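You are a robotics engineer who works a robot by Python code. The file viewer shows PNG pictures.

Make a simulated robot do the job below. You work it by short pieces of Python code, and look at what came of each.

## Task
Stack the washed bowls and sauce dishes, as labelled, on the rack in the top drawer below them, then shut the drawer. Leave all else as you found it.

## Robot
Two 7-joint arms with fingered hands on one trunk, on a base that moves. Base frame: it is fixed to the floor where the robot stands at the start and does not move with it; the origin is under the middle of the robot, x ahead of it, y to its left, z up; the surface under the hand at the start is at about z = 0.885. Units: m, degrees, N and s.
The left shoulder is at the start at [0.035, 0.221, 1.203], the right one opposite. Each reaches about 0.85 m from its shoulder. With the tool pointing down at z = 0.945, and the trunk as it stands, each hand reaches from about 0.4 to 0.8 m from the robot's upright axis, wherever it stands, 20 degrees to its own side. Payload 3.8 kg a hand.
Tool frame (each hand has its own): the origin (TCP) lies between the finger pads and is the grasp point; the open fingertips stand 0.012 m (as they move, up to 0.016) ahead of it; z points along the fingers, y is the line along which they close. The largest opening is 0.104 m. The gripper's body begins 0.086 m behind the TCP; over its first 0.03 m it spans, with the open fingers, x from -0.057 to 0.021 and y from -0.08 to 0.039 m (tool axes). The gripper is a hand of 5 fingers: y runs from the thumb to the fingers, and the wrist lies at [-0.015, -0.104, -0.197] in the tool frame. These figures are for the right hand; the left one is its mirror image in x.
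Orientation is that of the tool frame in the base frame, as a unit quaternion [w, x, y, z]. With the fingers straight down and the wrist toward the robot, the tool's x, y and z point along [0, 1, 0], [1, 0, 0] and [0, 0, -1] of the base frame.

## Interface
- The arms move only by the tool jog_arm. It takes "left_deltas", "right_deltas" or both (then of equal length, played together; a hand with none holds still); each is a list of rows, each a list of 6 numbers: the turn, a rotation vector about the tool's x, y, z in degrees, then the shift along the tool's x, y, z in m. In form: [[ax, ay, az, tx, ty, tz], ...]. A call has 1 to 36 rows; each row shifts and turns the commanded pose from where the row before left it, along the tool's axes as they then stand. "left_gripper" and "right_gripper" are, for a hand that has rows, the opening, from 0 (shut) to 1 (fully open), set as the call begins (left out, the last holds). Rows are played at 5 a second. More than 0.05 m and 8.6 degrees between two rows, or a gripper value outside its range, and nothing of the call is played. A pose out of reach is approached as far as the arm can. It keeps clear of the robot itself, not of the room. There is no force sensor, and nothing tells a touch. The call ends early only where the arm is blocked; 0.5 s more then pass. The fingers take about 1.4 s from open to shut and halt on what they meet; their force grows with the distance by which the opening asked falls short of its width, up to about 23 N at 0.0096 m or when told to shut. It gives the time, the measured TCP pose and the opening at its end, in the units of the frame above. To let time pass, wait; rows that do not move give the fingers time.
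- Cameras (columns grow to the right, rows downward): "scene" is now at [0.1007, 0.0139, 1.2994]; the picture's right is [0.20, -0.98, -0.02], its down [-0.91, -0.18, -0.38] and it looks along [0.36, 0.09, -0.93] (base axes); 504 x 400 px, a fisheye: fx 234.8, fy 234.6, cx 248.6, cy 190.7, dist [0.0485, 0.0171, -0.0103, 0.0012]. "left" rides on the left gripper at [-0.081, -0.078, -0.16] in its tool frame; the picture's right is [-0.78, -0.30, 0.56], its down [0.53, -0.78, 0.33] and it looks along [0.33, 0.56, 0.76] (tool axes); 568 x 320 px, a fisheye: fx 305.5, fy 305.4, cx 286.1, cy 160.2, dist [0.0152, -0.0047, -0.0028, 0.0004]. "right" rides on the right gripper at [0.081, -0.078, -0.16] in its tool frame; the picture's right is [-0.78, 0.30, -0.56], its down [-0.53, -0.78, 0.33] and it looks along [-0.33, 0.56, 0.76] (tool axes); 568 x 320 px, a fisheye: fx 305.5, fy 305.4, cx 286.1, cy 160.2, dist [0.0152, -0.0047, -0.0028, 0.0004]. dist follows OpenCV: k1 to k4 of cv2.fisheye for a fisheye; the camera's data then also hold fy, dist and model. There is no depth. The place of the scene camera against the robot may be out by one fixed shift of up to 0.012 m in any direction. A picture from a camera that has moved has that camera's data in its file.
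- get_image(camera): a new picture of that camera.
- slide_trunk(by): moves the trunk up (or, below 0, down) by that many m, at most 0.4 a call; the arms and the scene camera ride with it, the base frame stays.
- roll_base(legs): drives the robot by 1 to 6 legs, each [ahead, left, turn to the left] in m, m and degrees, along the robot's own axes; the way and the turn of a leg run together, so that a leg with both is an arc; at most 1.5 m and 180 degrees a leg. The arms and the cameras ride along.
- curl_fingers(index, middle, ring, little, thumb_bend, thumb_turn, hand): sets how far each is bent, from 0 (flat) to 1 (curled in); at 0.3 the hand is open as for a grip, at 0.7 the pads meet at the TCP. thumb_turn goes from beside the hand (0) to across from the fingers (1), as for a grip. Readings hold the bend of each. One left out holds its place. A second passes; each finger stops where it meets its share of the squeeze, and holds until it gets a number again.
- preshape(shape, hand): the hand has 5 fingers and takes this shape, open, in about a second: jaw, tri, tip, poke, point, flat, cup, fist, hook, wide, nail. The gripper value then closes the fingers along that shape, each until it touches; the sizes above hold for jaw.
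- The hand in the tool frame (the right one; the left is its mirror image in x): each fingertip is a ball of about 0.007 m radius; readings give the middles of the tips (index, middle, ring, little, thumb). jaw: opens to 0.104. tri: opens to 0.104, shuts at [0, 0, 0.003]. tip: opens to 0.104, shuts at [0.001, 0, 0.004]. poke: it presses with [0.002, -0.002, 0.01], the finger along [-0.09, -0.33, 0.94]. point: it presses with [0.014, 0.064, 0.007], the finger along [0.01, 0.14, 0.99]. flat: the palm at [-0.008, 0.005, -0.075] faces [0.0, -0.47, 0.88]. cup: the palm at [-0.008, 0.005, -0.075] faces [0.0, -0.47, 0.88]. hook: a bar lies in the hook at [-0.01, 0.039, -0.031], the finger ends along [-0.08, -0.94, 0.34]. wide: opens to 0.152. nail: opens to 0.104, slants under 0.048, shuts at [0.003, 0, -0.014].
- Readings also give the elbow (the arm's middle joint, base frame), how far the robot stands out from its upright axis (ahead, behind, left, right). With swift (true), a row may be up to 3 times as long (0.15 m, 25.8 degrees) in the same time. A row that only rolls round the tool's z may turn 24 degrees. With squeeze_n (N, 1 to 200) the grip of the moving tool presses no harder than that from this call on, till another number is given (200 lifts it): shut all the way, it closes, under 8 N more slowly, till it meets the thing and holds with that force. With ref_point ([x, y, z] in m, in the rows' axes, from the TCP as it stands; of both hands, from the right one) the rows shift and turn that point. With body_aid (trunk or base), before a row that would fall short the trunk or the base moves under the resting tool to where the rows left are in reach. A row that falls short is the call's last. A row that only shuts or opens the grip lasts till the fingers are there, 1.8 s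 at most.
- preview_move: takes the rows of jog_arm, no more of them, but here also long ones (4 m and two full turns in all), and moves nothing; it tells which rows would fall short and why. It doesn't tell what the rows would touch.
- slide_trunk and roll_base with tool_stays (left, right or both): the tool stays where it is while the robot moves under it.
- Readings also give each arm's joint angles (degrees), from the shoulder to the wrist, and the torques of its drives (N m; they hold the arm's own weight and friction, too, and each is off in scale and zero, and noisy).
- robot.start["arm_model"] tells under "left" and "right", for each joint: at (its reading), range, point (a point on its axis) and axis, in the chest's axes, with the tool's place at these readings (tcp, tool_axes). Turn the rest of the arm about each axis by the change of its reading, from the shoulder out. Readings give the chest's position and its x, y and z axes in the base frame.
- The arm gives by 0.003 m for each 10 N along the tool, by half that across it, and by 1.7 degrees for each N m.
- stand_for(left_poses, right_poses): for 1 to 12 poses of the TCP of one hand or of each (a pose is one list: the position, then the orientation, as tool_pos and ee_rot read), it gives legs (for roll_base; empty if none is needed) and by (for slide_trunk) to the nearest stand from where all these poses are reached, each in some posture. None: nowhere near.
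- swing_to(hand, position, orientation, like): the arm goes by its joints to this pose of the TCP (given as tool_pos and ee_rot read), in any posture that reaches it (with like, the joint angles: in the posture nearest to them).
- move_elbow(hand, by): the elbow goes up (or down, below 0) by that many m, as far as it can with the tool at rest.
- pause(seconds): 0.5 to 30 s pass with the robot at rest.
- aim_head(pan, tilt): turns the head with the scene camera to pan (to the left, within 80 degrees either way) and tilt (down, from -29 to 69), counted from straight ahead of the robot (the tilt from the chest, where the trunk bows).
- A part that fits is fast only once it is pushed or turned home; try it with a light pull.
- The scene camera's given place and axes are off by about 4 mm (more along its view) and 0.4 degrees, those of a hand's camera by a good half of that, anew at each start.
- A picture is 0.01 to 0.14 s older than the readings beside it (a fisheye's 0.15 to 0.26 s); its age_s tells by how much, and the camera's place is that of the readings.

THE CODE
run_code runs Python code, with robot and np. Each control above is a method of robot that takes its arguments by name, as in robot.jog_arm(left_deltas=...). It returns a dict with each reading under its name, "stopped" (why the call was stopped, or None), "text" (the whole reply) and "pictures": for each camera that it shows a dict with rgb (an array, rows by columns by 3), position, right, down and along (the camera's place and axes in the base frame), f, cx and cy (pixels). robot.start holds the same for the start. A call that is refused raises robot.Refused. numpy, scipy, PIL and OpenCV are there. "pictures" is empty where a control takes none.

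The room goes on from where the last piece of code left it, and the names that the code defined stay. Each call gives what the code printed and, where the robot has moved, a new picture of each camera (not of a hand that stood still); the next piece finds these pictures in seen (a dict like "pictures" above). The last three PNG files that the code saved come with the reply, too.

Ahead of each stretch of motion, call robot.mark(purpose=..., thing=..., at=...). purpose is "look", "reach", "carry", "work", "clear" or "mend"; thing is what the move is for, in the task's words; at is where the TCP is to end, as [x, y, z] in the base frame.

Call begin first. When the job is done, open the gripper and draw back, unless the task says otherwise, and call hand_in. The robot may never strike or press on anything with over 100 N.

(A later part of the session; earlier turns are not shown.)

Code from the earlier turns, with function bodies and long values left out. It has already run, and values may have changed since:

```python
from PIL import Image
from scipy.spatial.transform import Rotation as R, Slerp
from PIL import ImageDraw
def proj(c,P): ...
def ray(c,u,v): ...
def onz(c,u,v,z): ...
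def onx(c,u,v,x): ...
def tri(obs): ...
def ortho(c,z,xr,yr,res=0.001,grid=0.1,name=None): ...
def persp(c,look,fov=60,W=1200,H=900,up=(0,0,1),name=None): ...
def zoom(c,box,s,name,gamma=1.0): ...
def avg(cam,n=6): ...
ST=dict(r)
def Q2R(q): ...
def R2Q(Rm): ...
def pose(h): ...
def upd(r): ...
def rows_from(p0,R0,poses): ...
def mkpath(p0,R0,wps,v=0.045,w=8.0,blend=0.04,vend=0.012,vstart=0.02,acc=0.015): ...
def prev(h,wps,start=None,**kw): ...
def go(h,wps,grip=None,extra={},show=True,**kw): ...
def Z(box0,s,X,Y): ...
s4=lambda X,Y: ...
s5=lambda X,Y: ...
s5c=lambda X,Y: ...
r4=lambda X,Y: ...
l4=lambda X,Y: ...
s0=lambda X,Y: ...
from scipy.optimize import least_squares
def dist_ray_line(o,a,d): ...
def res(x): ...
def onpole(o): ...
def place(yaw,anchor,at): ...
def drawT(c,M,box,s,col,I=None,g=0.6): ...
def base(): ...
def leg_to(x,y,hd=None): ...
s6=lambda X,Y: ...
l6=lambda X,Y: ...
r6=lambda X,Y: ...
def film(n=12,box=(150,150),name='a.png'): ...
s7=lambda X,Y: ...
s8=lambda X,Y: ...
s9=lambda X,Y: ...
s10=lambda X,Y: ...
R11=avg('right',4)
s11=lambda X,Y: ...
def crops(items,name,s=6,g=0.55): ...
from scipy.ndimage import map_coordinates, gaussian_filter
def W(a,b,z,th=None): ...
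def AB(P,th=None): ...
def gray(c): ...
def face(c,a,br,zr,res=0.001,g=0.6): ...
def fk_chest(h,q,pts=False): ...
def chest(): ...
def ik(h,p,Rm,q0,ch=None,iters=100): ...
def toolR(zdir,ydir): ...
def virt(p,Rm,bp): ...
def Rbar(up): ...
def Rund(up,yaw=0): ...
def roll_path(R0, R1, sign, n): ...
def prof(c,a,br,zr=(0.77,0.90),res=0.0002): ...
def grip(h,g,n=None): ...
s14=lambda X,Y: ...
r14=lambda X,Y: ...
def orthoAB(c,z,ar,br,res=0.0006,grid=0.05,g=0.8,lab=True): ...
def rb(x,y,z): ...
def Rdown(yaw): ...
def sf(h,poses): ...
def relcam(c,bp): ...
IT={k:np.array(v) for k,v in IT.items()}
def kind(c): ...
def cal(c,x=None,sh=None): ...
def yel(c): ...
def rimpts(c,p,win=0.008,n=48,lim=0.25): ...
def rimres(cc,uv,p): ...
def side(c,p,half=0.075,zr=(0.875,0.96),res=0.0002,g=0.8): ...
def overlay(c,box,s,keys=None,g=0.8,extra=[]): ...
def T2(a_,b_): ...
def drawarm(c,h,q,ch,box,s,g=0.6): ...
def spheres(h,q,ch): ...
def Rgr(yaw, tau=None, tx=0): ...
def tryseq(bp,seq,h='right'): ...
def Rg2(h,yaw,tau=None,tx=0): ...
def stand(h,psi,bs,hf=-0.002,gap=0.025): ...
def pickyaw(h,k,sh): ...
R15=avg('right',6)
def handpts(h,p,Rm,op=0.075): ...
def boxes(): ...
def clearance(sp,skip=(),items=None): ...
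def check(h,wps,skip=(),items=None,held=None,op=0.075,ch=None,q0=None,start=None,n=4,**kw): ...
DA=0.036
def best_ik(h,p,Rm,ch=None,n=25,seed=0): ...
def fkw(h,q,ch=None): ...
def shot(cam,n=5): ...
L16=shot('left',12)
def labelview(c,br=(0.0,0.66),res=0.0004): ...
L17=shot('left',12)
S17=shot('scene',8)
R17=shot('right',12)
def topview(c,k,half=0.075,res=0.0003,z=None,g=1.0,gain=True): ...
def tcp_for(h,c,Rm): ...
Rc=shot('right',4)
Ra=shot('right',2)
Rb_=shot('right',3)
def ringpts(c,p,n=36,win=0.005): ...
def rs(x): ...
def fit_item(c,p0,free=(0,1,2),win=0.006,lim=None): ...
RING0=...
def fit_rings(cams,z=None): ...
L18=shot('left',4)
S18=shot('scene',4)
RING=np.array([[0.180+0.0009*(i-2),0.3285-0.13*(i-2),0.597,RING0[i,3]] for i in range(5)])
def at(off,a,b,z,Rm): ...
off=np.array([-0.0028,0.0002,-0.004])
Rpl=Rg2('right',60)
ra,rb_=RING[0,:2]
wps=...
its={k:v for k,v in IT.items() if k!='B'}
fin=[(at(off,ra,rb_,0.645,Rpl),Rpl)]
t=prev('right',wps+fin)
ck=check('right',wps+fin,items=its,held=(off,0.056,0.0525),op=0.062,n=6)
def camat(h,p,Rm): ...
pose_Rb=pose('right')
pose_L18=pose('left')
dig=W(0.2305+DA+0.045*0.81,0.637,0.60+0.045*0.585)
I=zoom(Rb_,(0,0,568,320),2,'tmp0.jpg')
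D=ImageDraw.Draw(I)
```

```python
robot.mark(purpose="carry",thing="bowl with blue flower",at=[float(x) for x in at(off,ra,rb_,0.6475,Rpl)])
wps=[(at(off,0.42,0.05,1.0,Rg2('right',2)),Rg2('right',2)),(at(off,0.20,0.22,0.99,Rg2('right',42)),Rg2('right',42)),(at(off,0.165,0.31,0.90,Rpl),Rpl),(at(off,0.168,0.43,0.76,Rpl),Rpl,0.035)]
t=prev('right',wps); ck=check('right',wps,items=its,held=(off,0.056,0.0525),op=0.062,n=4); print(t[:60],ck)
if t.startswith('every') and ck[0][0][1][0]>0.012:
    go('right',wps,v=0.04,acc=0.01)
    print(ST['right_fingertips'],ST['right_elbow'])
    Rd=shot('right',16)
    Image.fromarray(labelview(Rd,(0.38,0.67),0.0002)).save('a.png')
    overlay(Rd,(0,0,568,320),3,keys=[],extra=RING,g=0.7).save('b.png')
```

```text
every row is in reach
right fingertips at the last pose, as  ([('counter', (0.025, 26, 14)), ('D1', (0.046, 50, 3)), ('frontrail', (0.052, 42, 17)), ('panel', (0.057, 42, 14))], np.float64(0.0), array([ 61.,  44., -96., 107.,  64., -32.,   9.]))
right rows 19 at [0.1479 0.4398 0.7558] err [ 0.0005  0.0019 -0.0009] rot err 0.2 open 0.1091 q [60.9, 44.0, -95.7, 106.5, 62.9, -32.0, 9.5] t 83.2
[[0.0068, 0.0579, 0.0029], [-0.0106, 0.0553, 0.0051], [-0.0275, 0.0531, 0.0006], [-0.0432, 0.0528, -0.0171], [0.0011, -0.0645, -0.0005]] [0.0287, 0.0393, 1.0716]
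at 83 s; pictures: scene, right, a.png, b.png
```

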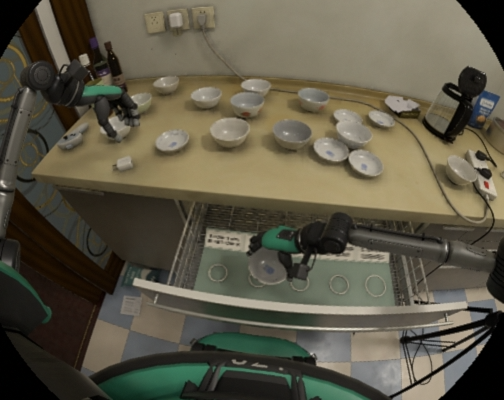

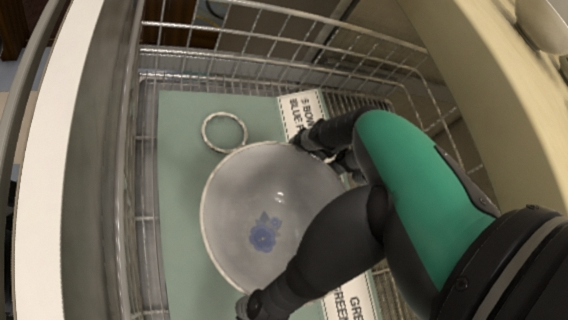

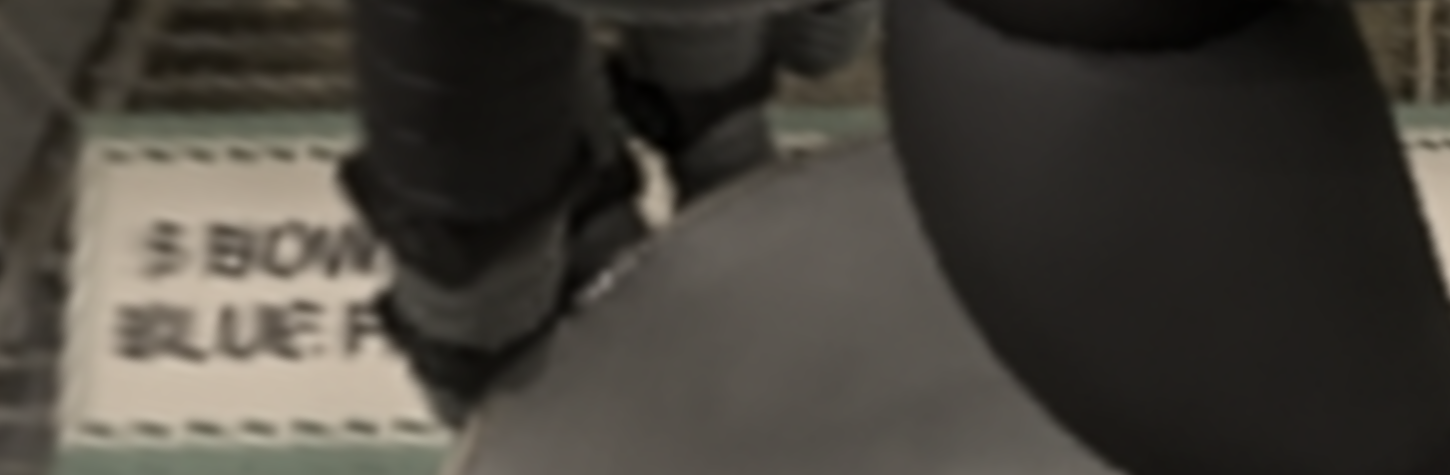

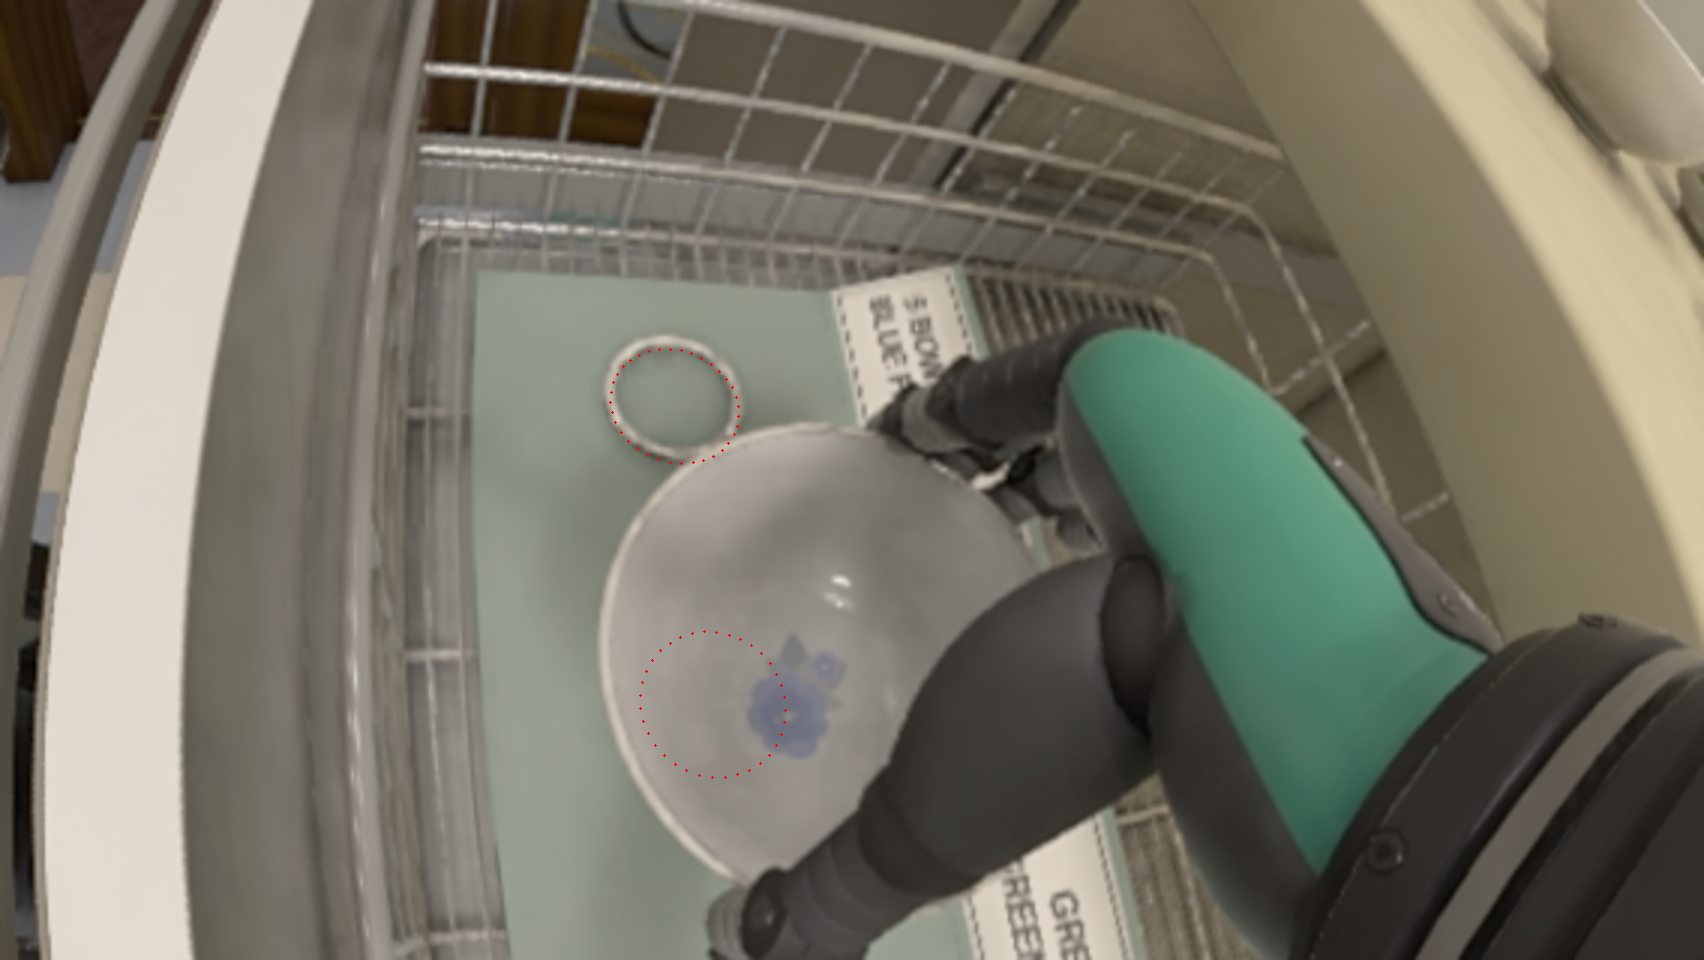

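```python
def fit_ring(c,p0,free=(0,1)):
    p=np.array(p0,float)
    for w_ in (0.008,0.005):
        uv=ringpts(c,p,n=48,win=w_)
        if len(uv)<12: return p,len(uv),None
        def f(x):
            q=p.copy(); q[list(free)]=x; return rimres(cal(c),uv,q)
        s_=least_squares(f,p[list(free)],loss='soft_l1',f_scale=0.5,x_scale=0.002); p[list(free)]=s_.x
    return p.round(4),len(uv),round(float(np.sqrt(np.mean(s_.fun**2))),2)
Sd=shot('scene',6)
print(RING[0],fit_ring(Rd,RING[0]),fit_ring(Rd,RING[0],(0,1,2)),fit_ring(Sd,RING[0]))
uvR=ringpts(Rd,fit_ring(Rd,RING[0])[0],48); uvS=ringpts(Sd,fit_ring(Sd,RING[0])[0],48)
s_=least_squares(lambda x:np.r_[rimres(cal(Rd),uvR,x),rimres(cal(Sd),uvS,x)],RING[0],x_scale=0.002); print(s_.x.round(4))
tp,tR=pose('right'); hp=np.r_[AB(tp+tR.apply(off)),0.056]
overlay(Rd,(150,80,400,320),5,keys=[],extra=[hp],g=0.7).save('a.png')
overlay(Sd,(180,200,340,310),9,keys=[],extra=[hp,RING[0],RING[3]],g=0.7).save('b.png')
zoom(Rd,(275,85,335,135),20,'c.png',0.8)
```

```text
[0.1782 0.5885 0.597  0.0285] (array([0.1781, 0.5937, 0.597 , 0.0285]), 43, 0.66) (array([0.1774, 0.5919, 0.5998, 0.0285]), 44, 0.72) (array([0.1782, 0.5883, 0.597 , 0.0285]), 46, 0.13)
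[0.1749 0.5861 0.6086 0.0279]
at 83 s; pictures: a.png, b.png, c.png
```

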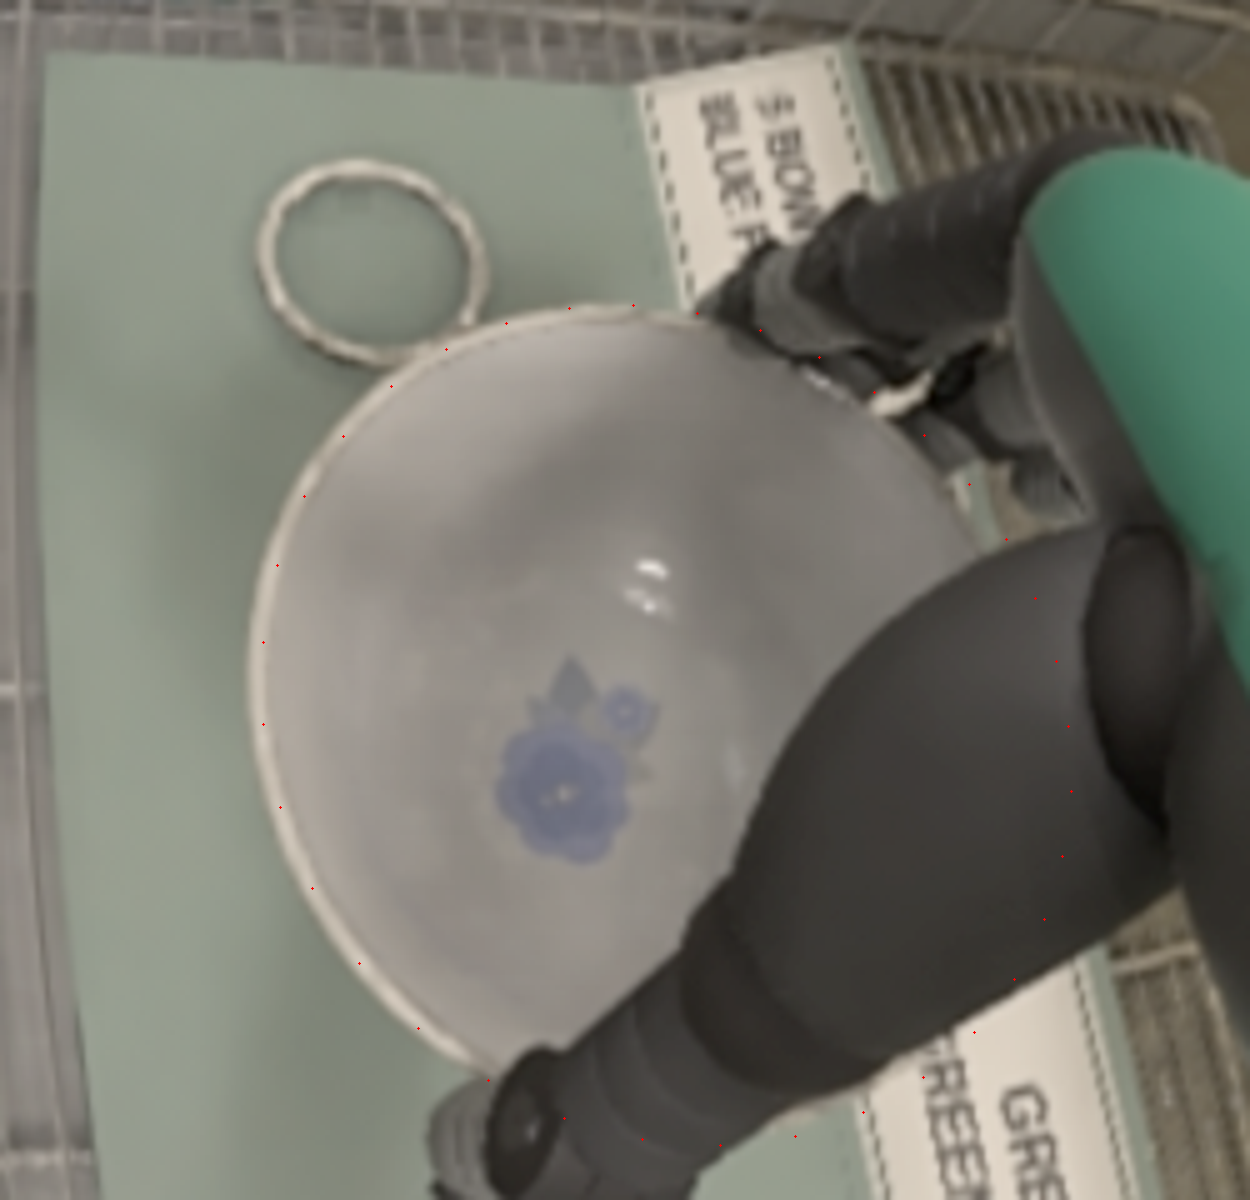

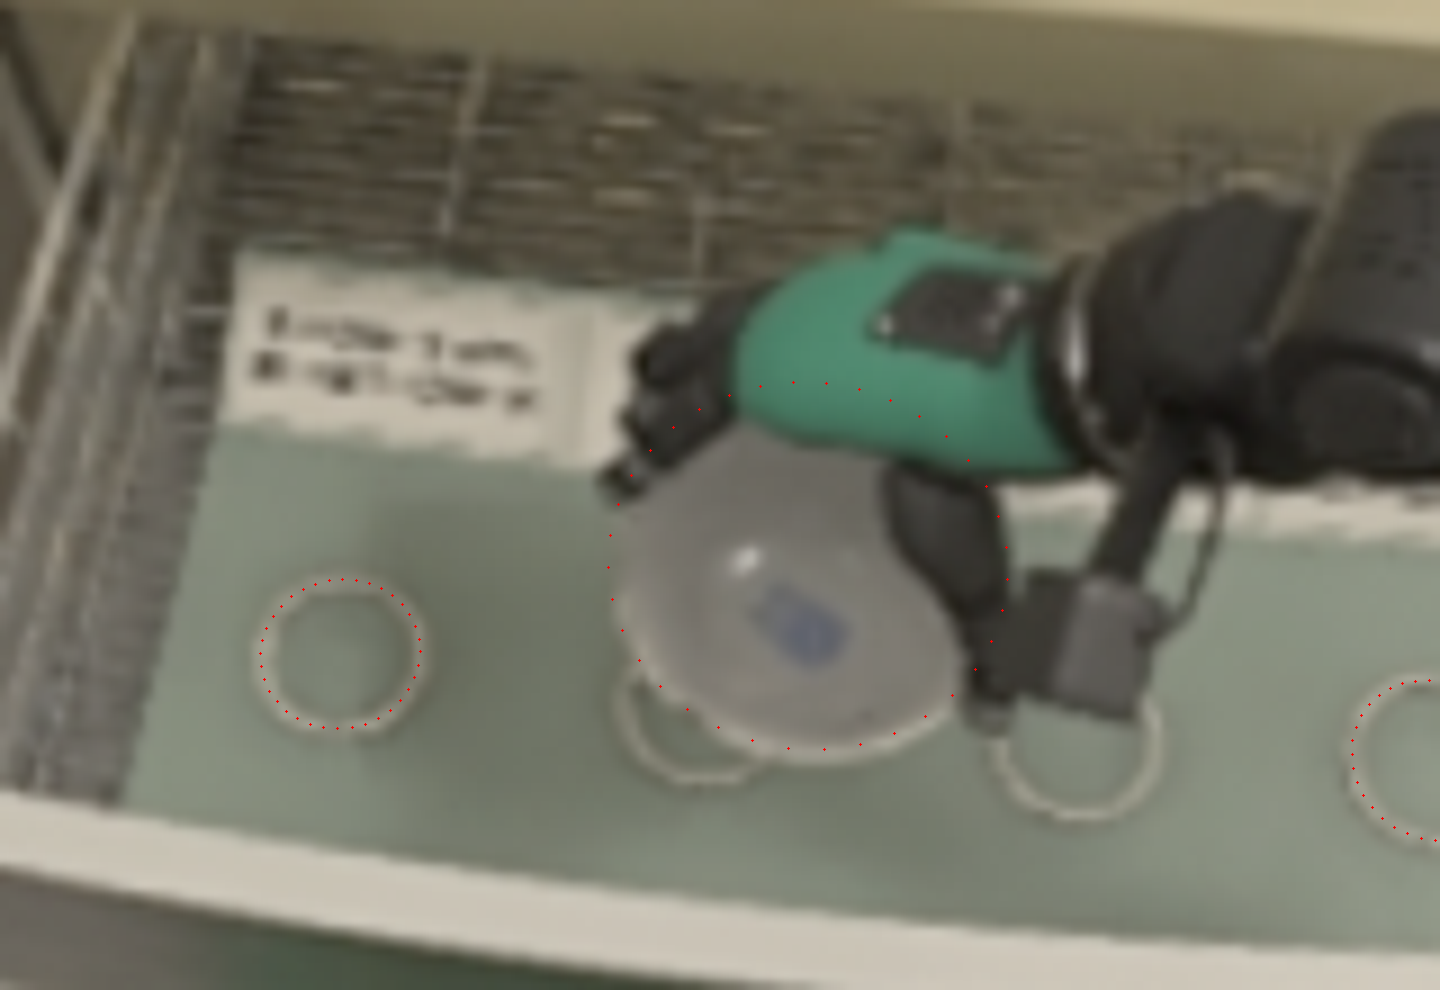

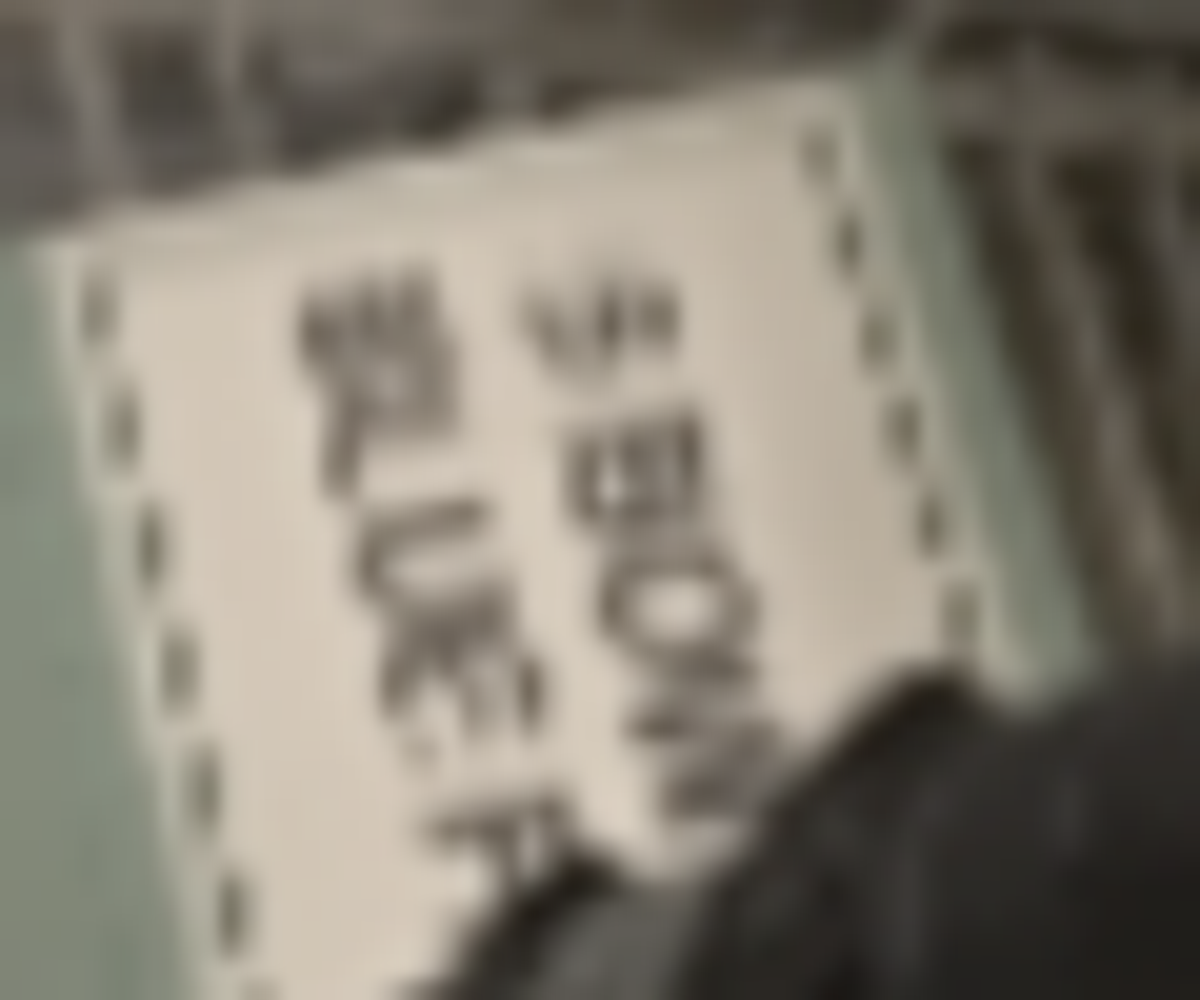

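```python
off=np.array([-0.001,-0.0008,-0.004]); ra,rb_=0.1772,0.590
tq0=ST['right_joint torques']
wps=[(at(off,0.173,0.55,0.70,Rpl),Rpl),(at(off,ra,rb_,0.675,Rpl),Rpl,0.025),(at(off,ra,rb_,0.6505,Rpl),Rpl,0.008)]
go('right',wps,v=0.035,vend=0.004,acc=0.008,blend=0.015)
print(ST['right_fingertips'],ST['right_joint torques'],ST['right_elbow'])
Re=shot('right',3); Se=shot('scene',4)
tp,tR=pose('right'); hp=np.r_[AB(tp+tR.apply(off)),0.056]; print(hp)
overlay(Re,(0,0,568,320),3,keys=[],extra=[hp],g=0.7).save('a.png')
overlay(Se,(170,200,330,310),9,keys=[],extra=[hp],g=0.7).save('b.png')
def ext_force(h,q=None,tq=None):
    q=ST[h+'_joint angles'] if q is None else q
    t_,R_,P_,A_=fk_chest(h,q,True); return np.cross(A_,t_-P_)@chest()[1].T
print(ext_force('right')[:,2].round(3))
```

```text
right rows 11 at [0.1515 0.5994 0.6532] err [-0.0006  0.0012  0.0064] rot err 0.7 open 0.1063 q [51.7, 8.1, -96.7, 67.1, 58.9, -25.6, 9.5] t 85.8
[[0.007, 0.0563, 0.0036], [-0.0113, 0.0535, 0.0049], [-0.0275, 0.0531, 0.0006], [-0.0432, 0.0528, -0.0171], [0.0011, -0.0659, -0.0019]] [8.56, -0.52, 2.52, 0.19, -0.48, -0.43, -0.23] [0.0477, 0.21, 1.0019]
[0.17656849 0.59120113 0.65689784 0.056     ]
[ 0.336 -0.254  0.316  0.251  0.032  0.112  0.016]
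at 86 s; pictures: scene, right, a.png, b.png
```

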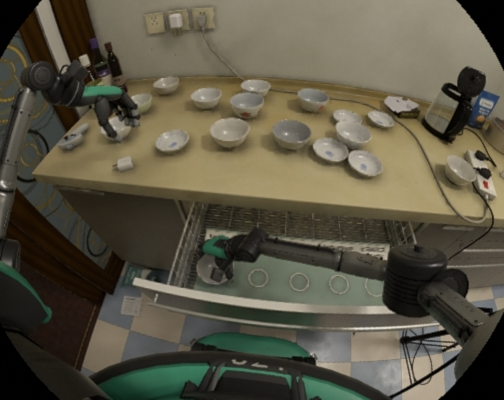

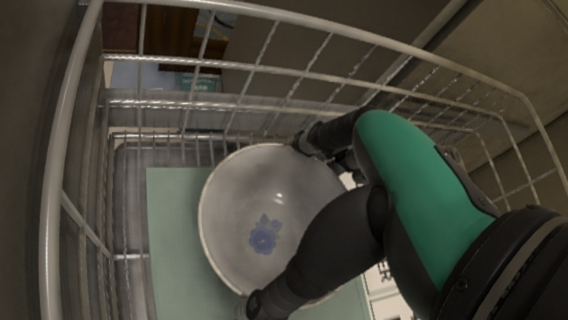

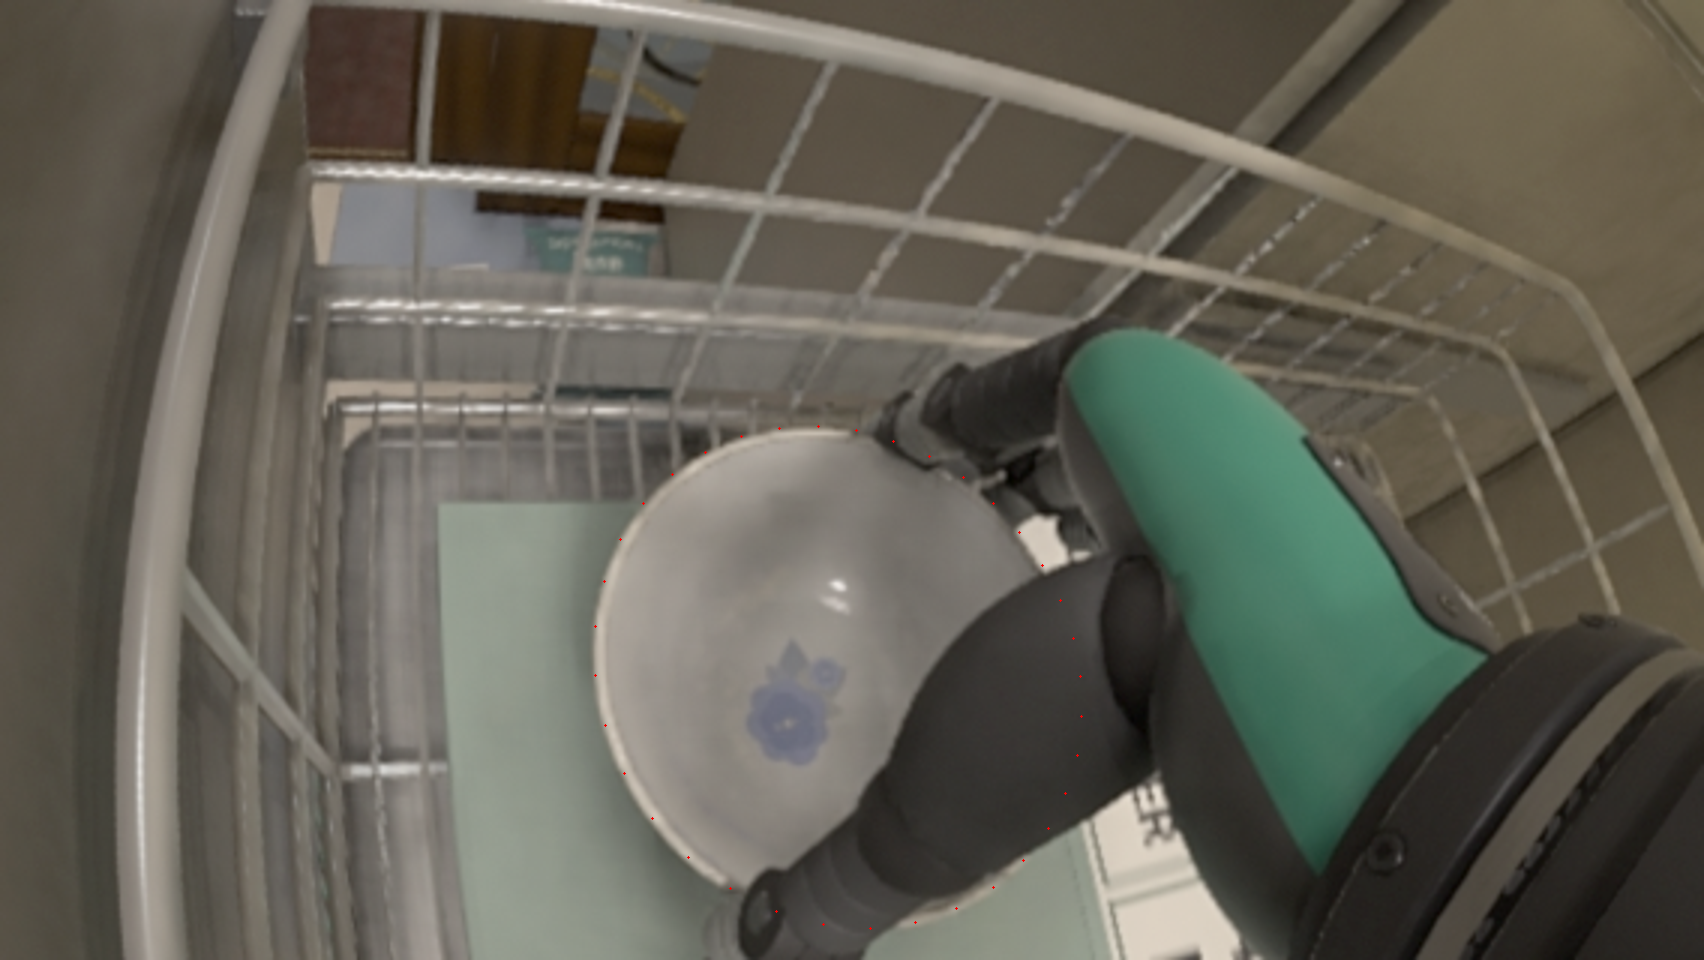

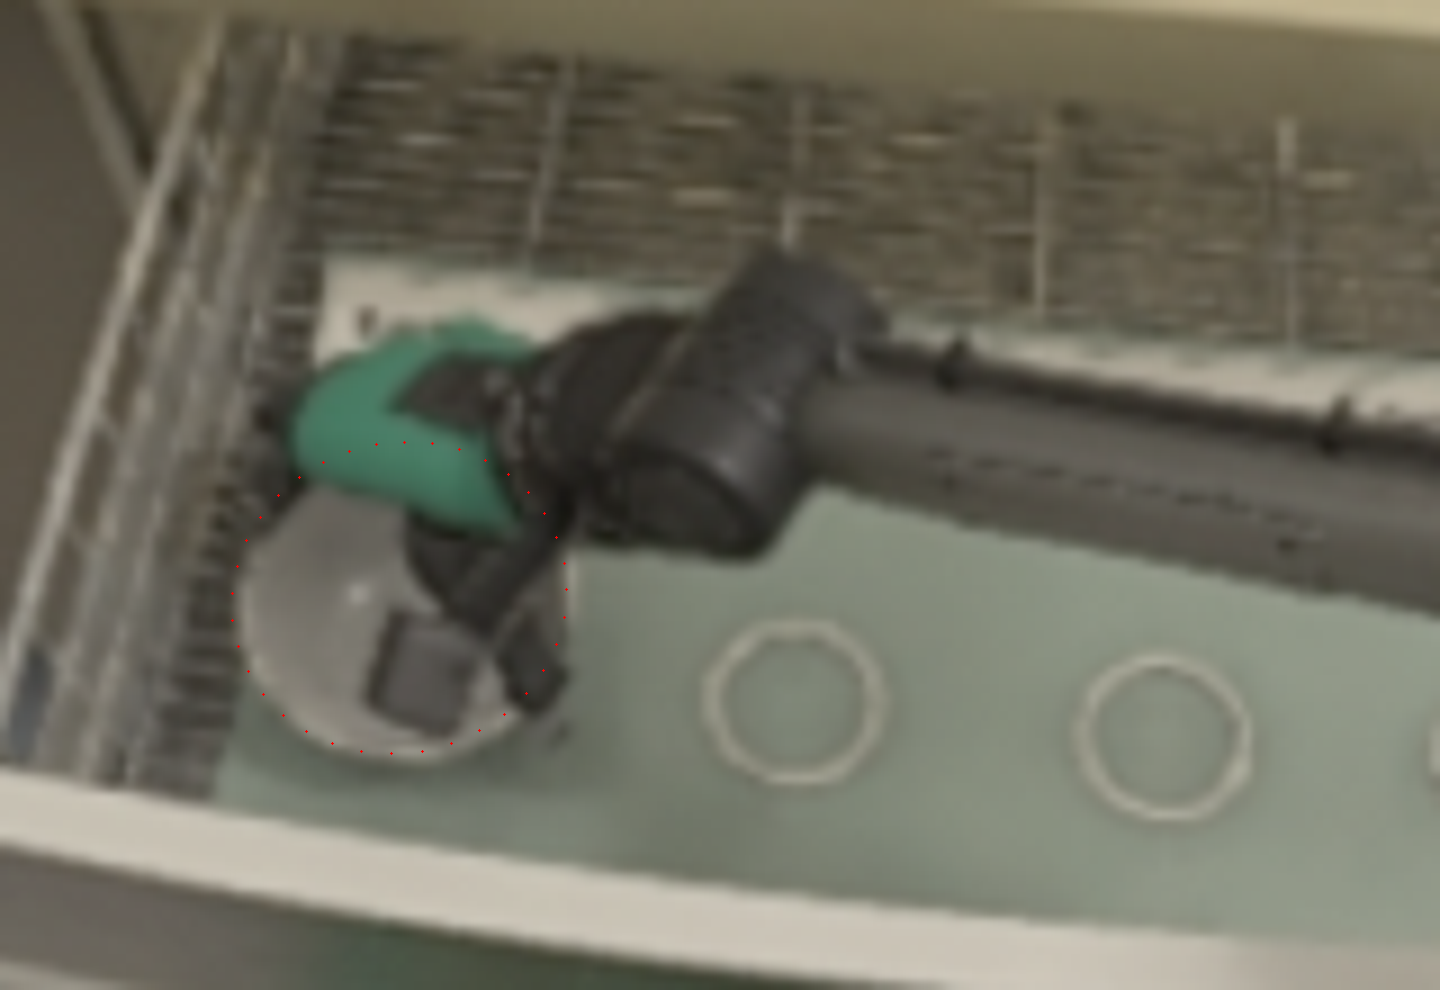

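```python
P,e=tri([(cal(Rd),)+Z((150,80),5,47,52),(cal(Re),)+Z((0,0),3,438,505)]); print(AB(P).round(4),e)
P,e=tri([(cal(Rd),)+Z((150,80),5,47,52),(cal(Re),)+Z((0,0),3,438,505),(cal(L16),)+Z((60,0),3,990,962)]); print(AB(P).round(4),e)
for z in (0.595,0.60,0.605,0.61):
    print(z,'front edge',AB(onz(cal(Re),*Z((0,0),3,470,950),z)).round(4),AB(onz(cal(Rd),*Z((0,0),3,508,950),z)).round(4),AB(onz(cal(R15),*Z((0,0),1,0,0),z))[0]*0,
      'left edge',AB(onz(cal(Re),*Z((0,0),3,630,502),z)).round(4),AB(onz(cal(Rd),*Z((150,80),5,620,85),z)).round(4),AB(onz(cal(Se),*Z((170,200),9,222,770),z)).round(4))
print(fit_ring(Se,RING[1]),fit_ring(Se,RING[2]))
print(ST['right_joint torques'],tq0)
```

```text
[0.0908 0.6549 0.5971] [array([-0.4,  0. ]), array([ 0.7, -0. ])]
[0.0898 0.6477 0.6081] [array([-0.9, -1. ]), array([-0.7,  2.4]), array([-0.8, -0.6])]
0.595 front edge [0.0912 0.5406 0.595 ] [0.0925 0.3757 0.595 ] 0.0 left edge [0.1442 0.657  0.595 ] [0.2598 0.6597 0.595 ] [0.1227 0.6523 0.595 ]
0.6 front edge [0.0912 0.5407 0.6   ] [0.0924 0.3759 0.6   ] 0.0 left edge [0.1431 0.6546 0.6   ] [0.2571 0.6557 0.6   ] [0.1214 0.6509 0.6   ]
0.605 front edge [0.0913 0.5409 0.605 ] [0.0923 0.3762 0.605 ] 0.0 left edge [0.142  0.6522 0.605 ] [0.2545 0.6516 0.605 ] [0.12   0.6494 0.605 ]
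0.61 front edge [0.0914 0.541  0.61  ] [0.0921 0.3764 0.61  ] 0.0 left edge [0.1409 0.6498 0.61  ] [0.2519 0.6476 0.61  ] [0.1187 0.648  0.61  ]
(array([0.1794, 0.4581, 0.597 , 0.0285]), 48, 0.12) (array([0.1805, 0.328 , 0.597 , 0.0285]), 48, 0.12)
[8.56, -0.52, 2.52, 0.19, -0.48, -0.43, -0.23] [12.62, 1.32, 8.47, 3.61, 0.04, 1.19, 0.05]
at 86 s; pictures: none, as the robot has not moved
```

```python
ZM=0.604
RING=np.array([[0.1772+0.0009*(i-2),0.3275-0.1295*(i-2),0.607,RING0[i,3]] for i in range(5)])
tp,tR=pose('right')
robot.mark(purpose="clear",thing="bowl with blue flower",at=[float(x) for x in tp+[0,0,0.3]])
r=upd(robot.jog_arm(right_deltas=[[0,0,0]+[float(x) for x in tR.inv().apply([0,0,0.005])],[0]*6,[0]*6],right_gripper=0.85))
print(tp,ST['right_tool_pos'],ST['right_opening'],ST['right_fingertips'],ST['right_joint torques'],ST['time'])
Rf=shot('right',3); Sf=shot('scene',4)
st=np.r_[RING[0,:2],ZM+0.0525,0.056]
overlay(Rf,(150,80,400,320),5,keys=[],extra=[st],g=0.7).save('a.png')
overlay(Sf,(170,200,330,310),9,keys=[],extra=[st],g=0.7).save('b.png')
```

```text
[0.1515 0.5994 0.6532] [0.1519, 0.5971, 0.6513] 0.1355 [[0.0064, 0.0727, -0.0072], [-0.0109, 0.0688, -0.0035], [-0.0281, 0.0681, -0.0049], [-0.0421, 0.0652, -0.0258], [0.001, -0.0769, -0.0088]] [13.83, -3.18, 6.7, 3.51, 0.03, 0.87, 0.01] 86.9
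at 87 s; pictures: scene, right, a.png, b.png
```

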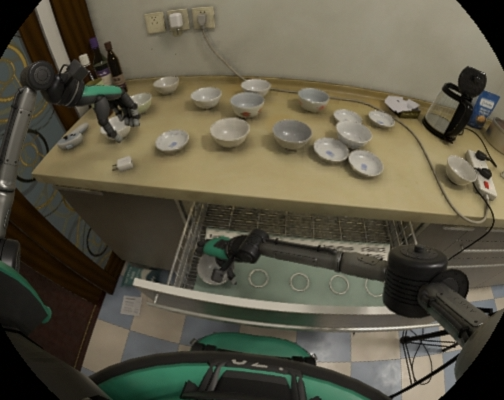

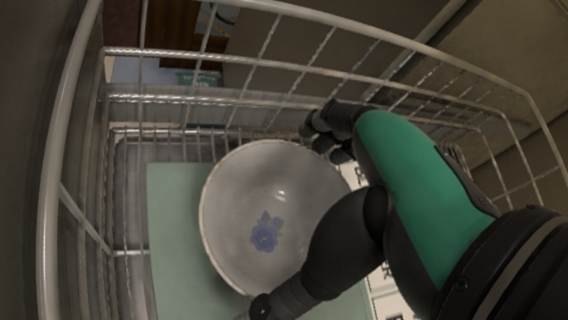

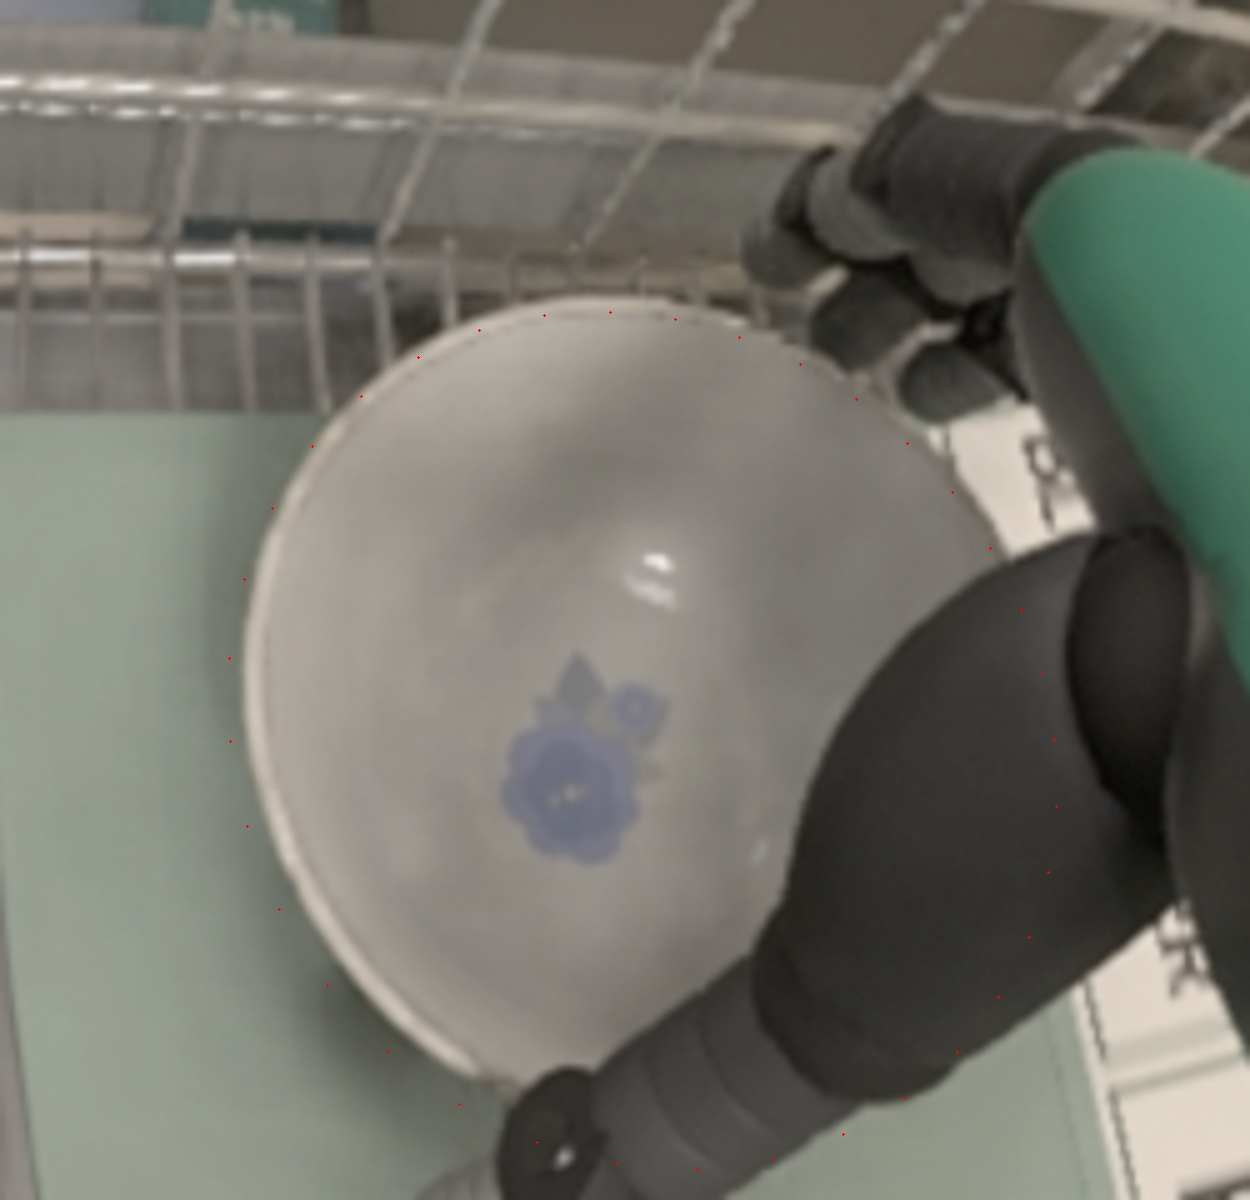

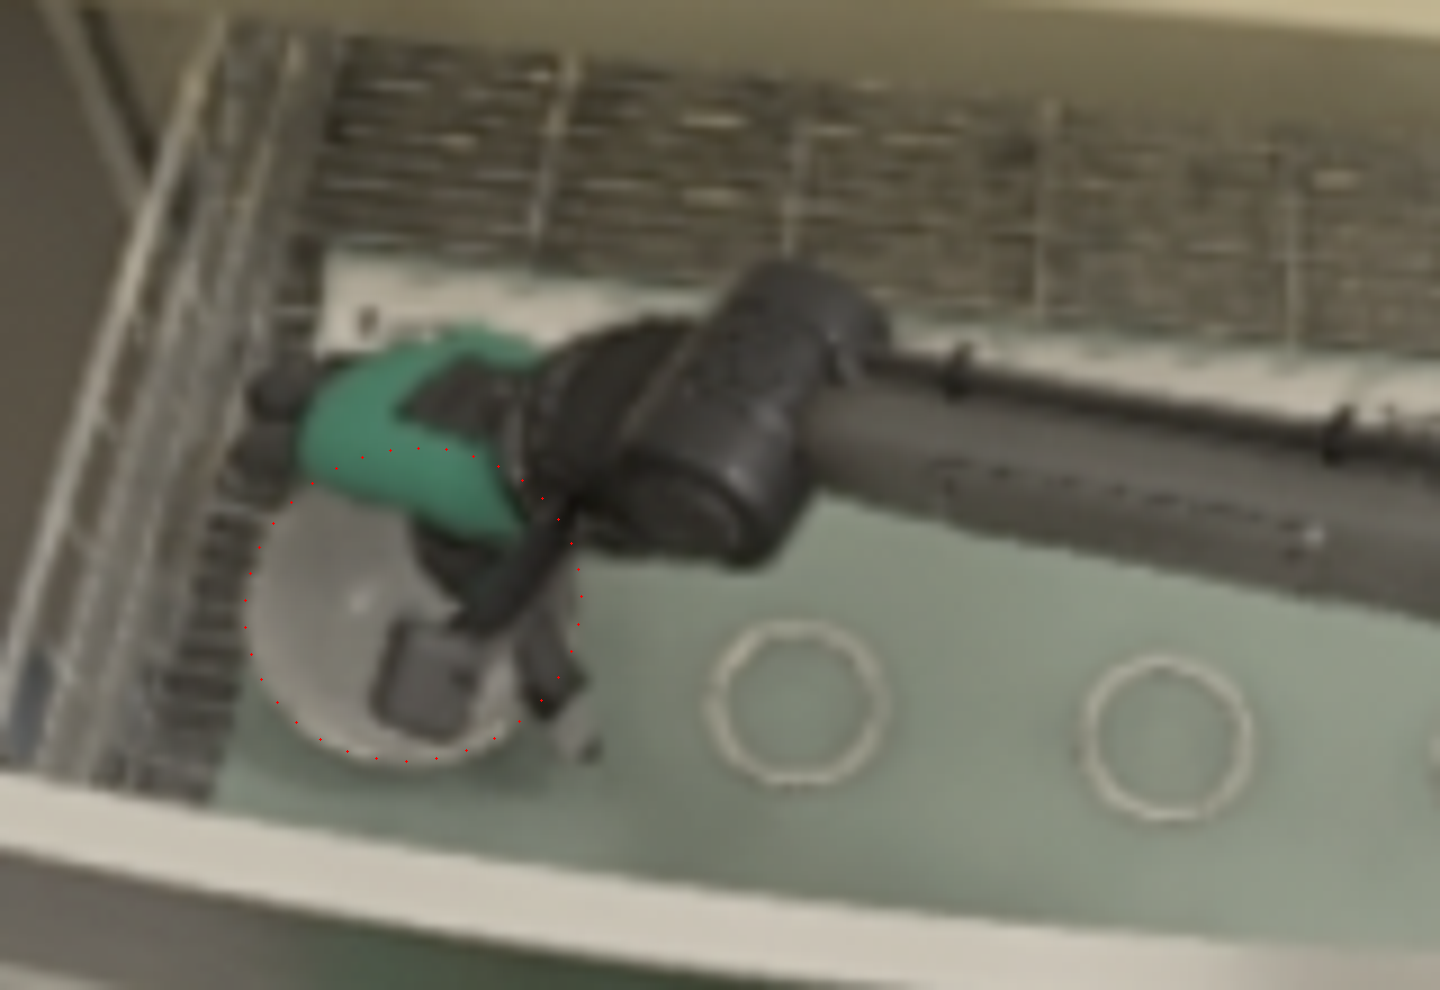

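```python
CMD={}
def sync(h=None):
    for k in (('left','right') if h is None else (h,)): CMD[k]=pose(k)
sync()
def fuse(h,g=0.4):
    p,Rm=pose(h); cp,cR=CMD[h]; CMD[h]=(cp+g*(p-cp),cR*R.from_rotvec(g*(cR.inv()*Rm).as_rotvec()))
def go(h,wps,grip=None,extra={},show=True,free=True,pad=0,**kw):
    p0,R0=CMD[h]; poses=mkpath(p0,R0,wps,**kw); rows=[[0.]*6]*pad+rows_from(p0,R0,poses); ok=True
    for i in range(0,len(rows),36):
        a={h+'_deltas':rows[i:i+36]}; a.update(extra)
        if grip is not None: a[h+'_gripper']=grip
        r=upd(robot.jog_arm(**a))
        if r.get('stopped'): ok=False; break
    p,Rm=pose(h); err=AB(p-np.array(wps[-1][0]))
    if ok and np.linalg.norm(err)<0.015:
        CMD[h]=poses[-1]
        if free: fuse(h)
    else: sync(h); ok=False; print(r['text'][:400])
    if show: print(h,'rows',len(rows),'at',AB(p).round(4),'err',err.round(4),'rot %.1f'%np.degrees((Rm.inv()*wps[-1][1]).magnitude()),'open',ST[h+'_opening'],'q',ST[h+'_joint angles'],'t',ST['time'])
    return ok
TX=-2.5
def G(h,yaw,tau=None): return Rg2(h,yaw,tau,TX)
def gripoff(h): return np.array([-0.003 if h=='right' else 0.003,-0.0015,-0.005])   # wanted rim centre in the tool frame
def edgepts(c,p,win=0.005,n=72,bg='yellow'):
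    cc=cal(c); im=c['rgb'].astype(float); out=[]
    F=gaussian_filter(im[...,2]-0.62*im[...,0] if bg=='yellow' else im[...,0]-0.62*im[...,1],0.6); Lm=im.mean(-1)
    v=AB(cc['position'])-p[:3]; el=np.arctan2(v[2],np.hypot(v[0],v[1])); hv=v[:2]/np.linalg.norm(v[:2])
    for t in np.linspace(0,2*np.pi,n,endpoint=False):
        e=np.array([np.cos(t),np.sin(t)])
        if (e@hv)>np.tan(el)*0.4+0.15: continue
        s=np.linspace(-win-0.002,win+0.002,61); uv=proj(cc,W(p[0]+(p[3]+s)*e[0],p[1]+(p[3]+s)*e[1],p[2]))
        if uv.min()<1 or uv[:,0].max()>im.shape[1]-2 or uv[:,1].max()>im.shape[0]-2: continue
        co=[uv[:,1],uv[:,0]]; lm=map_coordinates(Lm,co,order=1)
        if lm.min()<62: continue
        pr=map_coordinates(F,co,order=3,prefilter=False); g=-np.gradient(pr); i=5+np.argmax(g[5:-5])
        if pr[:max(i-3,1)].mean()-pr[i+4:].mean()<10 or i in (5,55): continue
        out.append(uv[i])
    return np.array(out).reshape(-1,2)
def fit_rim(c,p0,free=(0,1),win=0.007,bg='yellow'):
    p=np.array(p0,float)
    for w_ in (win,0.003):
        uv=edgepts(c,p,w_,bg=bg)
        if len(uv)<12: return np.array(p0,float),len(uv),9
        def f(x):
            q=p.copy(); q[list(free)]=x; return rimres(cal(c),uv,q)
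        s_=least_squares(f,p[list(free)],loss='cauchy',f_scale=0.6,x_scale=0.002); p[list(free)]=s_.x
    return p.round(4),len(uv),round(float(np.median(np.abs(s_.fun))),2)
print(fit_rim(Rc,IT['B']),fit_rim(Ra,IT['B']),fit_rim(Rc,IT['C']),fit_rim(Rc,IT['D1']),fit_rim(R17,IT['GREY']),fit_rim(R11,IT['GREY']),fit_rim(L16,IT['GREY']),fit_rim(S18,IT['GREY']))
ON={k:v for k,v in IT.items() if k!='B'}; STK={0:np.r_[RING[0,:2],ZM+0.0525,0.056]}
def obstacles(skip=()): 
    d={k:IT[k] for k in ON if k not in skip}; d.update({'stack%d'%i:v for i,v in STK.items() if 'stack%d'%i not in skip}); return d
def pathcheck(h,wps,skip=(),held=None,op=0.075,lim=0.008,**kw):
    p0,R0=CMD[h]; t=robot.preview_move(**{h+'_deltas':rows_from(p0,R0,[(x[0],x[1]) for x in wps])})['text'].split('\n')[0]
    ck=check(h,wps,items=obstacles(skip),skip=skip,held=held,op=op,start=CMD[h],**kw); print(t[:250],ck)
    return t.startswith('every') and ck[0][0][1][0]>=lim
h='right'; k='C'; o=gripoff(h); p=IT[k]; Rk=G(h,8); cp,cR=CMD[h]; ca=AB(cp)
wps=[(W(ca[0]-0.002,ca[1],ca[2]+0.045),cR,0.03),(W(0.165,0.53,0.80),cR),(W(0.18,0.42,0.97),G(h,55)),(W(0.40,0.27,1.0),G(h,18)),(at(o,p[0],p[1],p[2]+0.045,Rk),Rk),(at(o,p[0],p[1],p[2],Rk),Rk,0.018)]
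okp=pathcheck(h,wps,skip=(k,'stack0'))
```

```text
(array([0.4567, 0.0251, 0.9375, 0.056 ]), 47, 0.21) (array([0.4573, 0.0242, 0.9375, 0.056 ]), 24, 0.03) (array([0.5177, 0.2193, 0.9375, 0.0561]), 31, 0.21) (array([0.4162, 0.1954, 0.9075, 0.0513]), 44, 0.24) (array([0.481 , 0.412 , 0.9375, 0.056 ]), 11, 9) (array([0.481 , 0.412 , 0.9375, 0.056 ]), 7, 9) (array([0.481 , 0.412 , 0.9375, 0.056 ]), 11, 9) (array([0.4806, 0.4045, 0.9375, 0.056 ]), 20, 0.05)
every row is in reach ([('D1', (0.01, 29, 21)), ('counter', (0.013, 26, 5)), ('D3', (0.013, 17, 21)), ('railL', (0.018, 14, 0))], np.float64(0.0002), array([ 79.,  33., -74.,  51.,  80., -47.,  11.]))
at 87 s; pictures: scene
```

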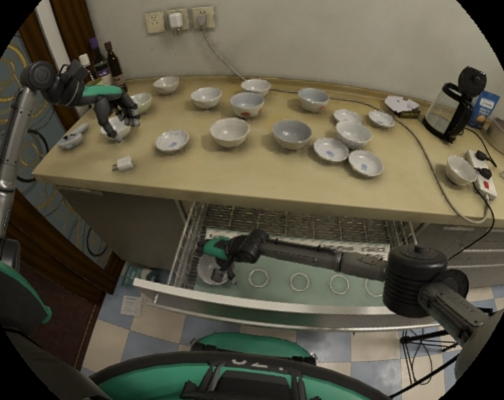

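```python
HELD={}
def close_on(h,k,g=0.56,n=12,name='a.png'):
    r=upd(robot.jog_arm(**{h+'_deltas':[[0.]*6],h+'_gripper':g,'squeeze_n':n}))
    c=shot(h,3); tp,tR=pose(h); f,n_,e_=fit_rim(c,IT[k])
    if e_>0.8: f=IT[k].copy()
    o_=tR.inv().apply(W(*f[:3])-tp); HELD[h]=(k,o_)
    print('opening',ST[h+'_opening'],'tips',ST[h+'_fingertips']); print('rim',f,n_,e_,'map',IT[k].round(4),'off',o_.round(4),'t',ST['time'])
    overlay(c,(130,60,420,320) if h=='right' else (150,60,440,320),3,keys=[],extra=[f],g=0.75).save(name); return c
wps[1]=(W(0.16,0.53,0.80),cR); wps[2]=(W(0.175,0.42,0.97),G(h,55))
robot.mark(purpose="reach",thing="bowl with blue flower",at=[float(x) for x in wps[-1][0]])
if okp and go(h,wps,grip=0.88,vend=0.005,acc=0.012): cg=close_on(h,k)
```

```text
right rows 22 at [0.5223 0.2249 0.9327] err [ 0.0027  0.001  -0.0006] rot 0.3 open 0.1327 q [78.6, 32.1, -72.7, 50.2, 79.5, -47.0, 10.2] t 92.0
opening 0.1037 tips [[0.0068, 0.0599, 0.0023], [-0.0115, 0.057, 0.0033], [-0.0277, 0.0536, 0.0018], [-0.0423, 0.0529, -0.0169], [-0.0001, -0.0631, 0.0007]]
rim [0.5264 0.2199 0.9375 0.0561] 19 0.26 map [0.5185 0.2197 0.9375 0.0561] off [-0.0062  0.0034 -0.0036] t 93.5
at 94 s; pictures: scene, right, a.png
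```

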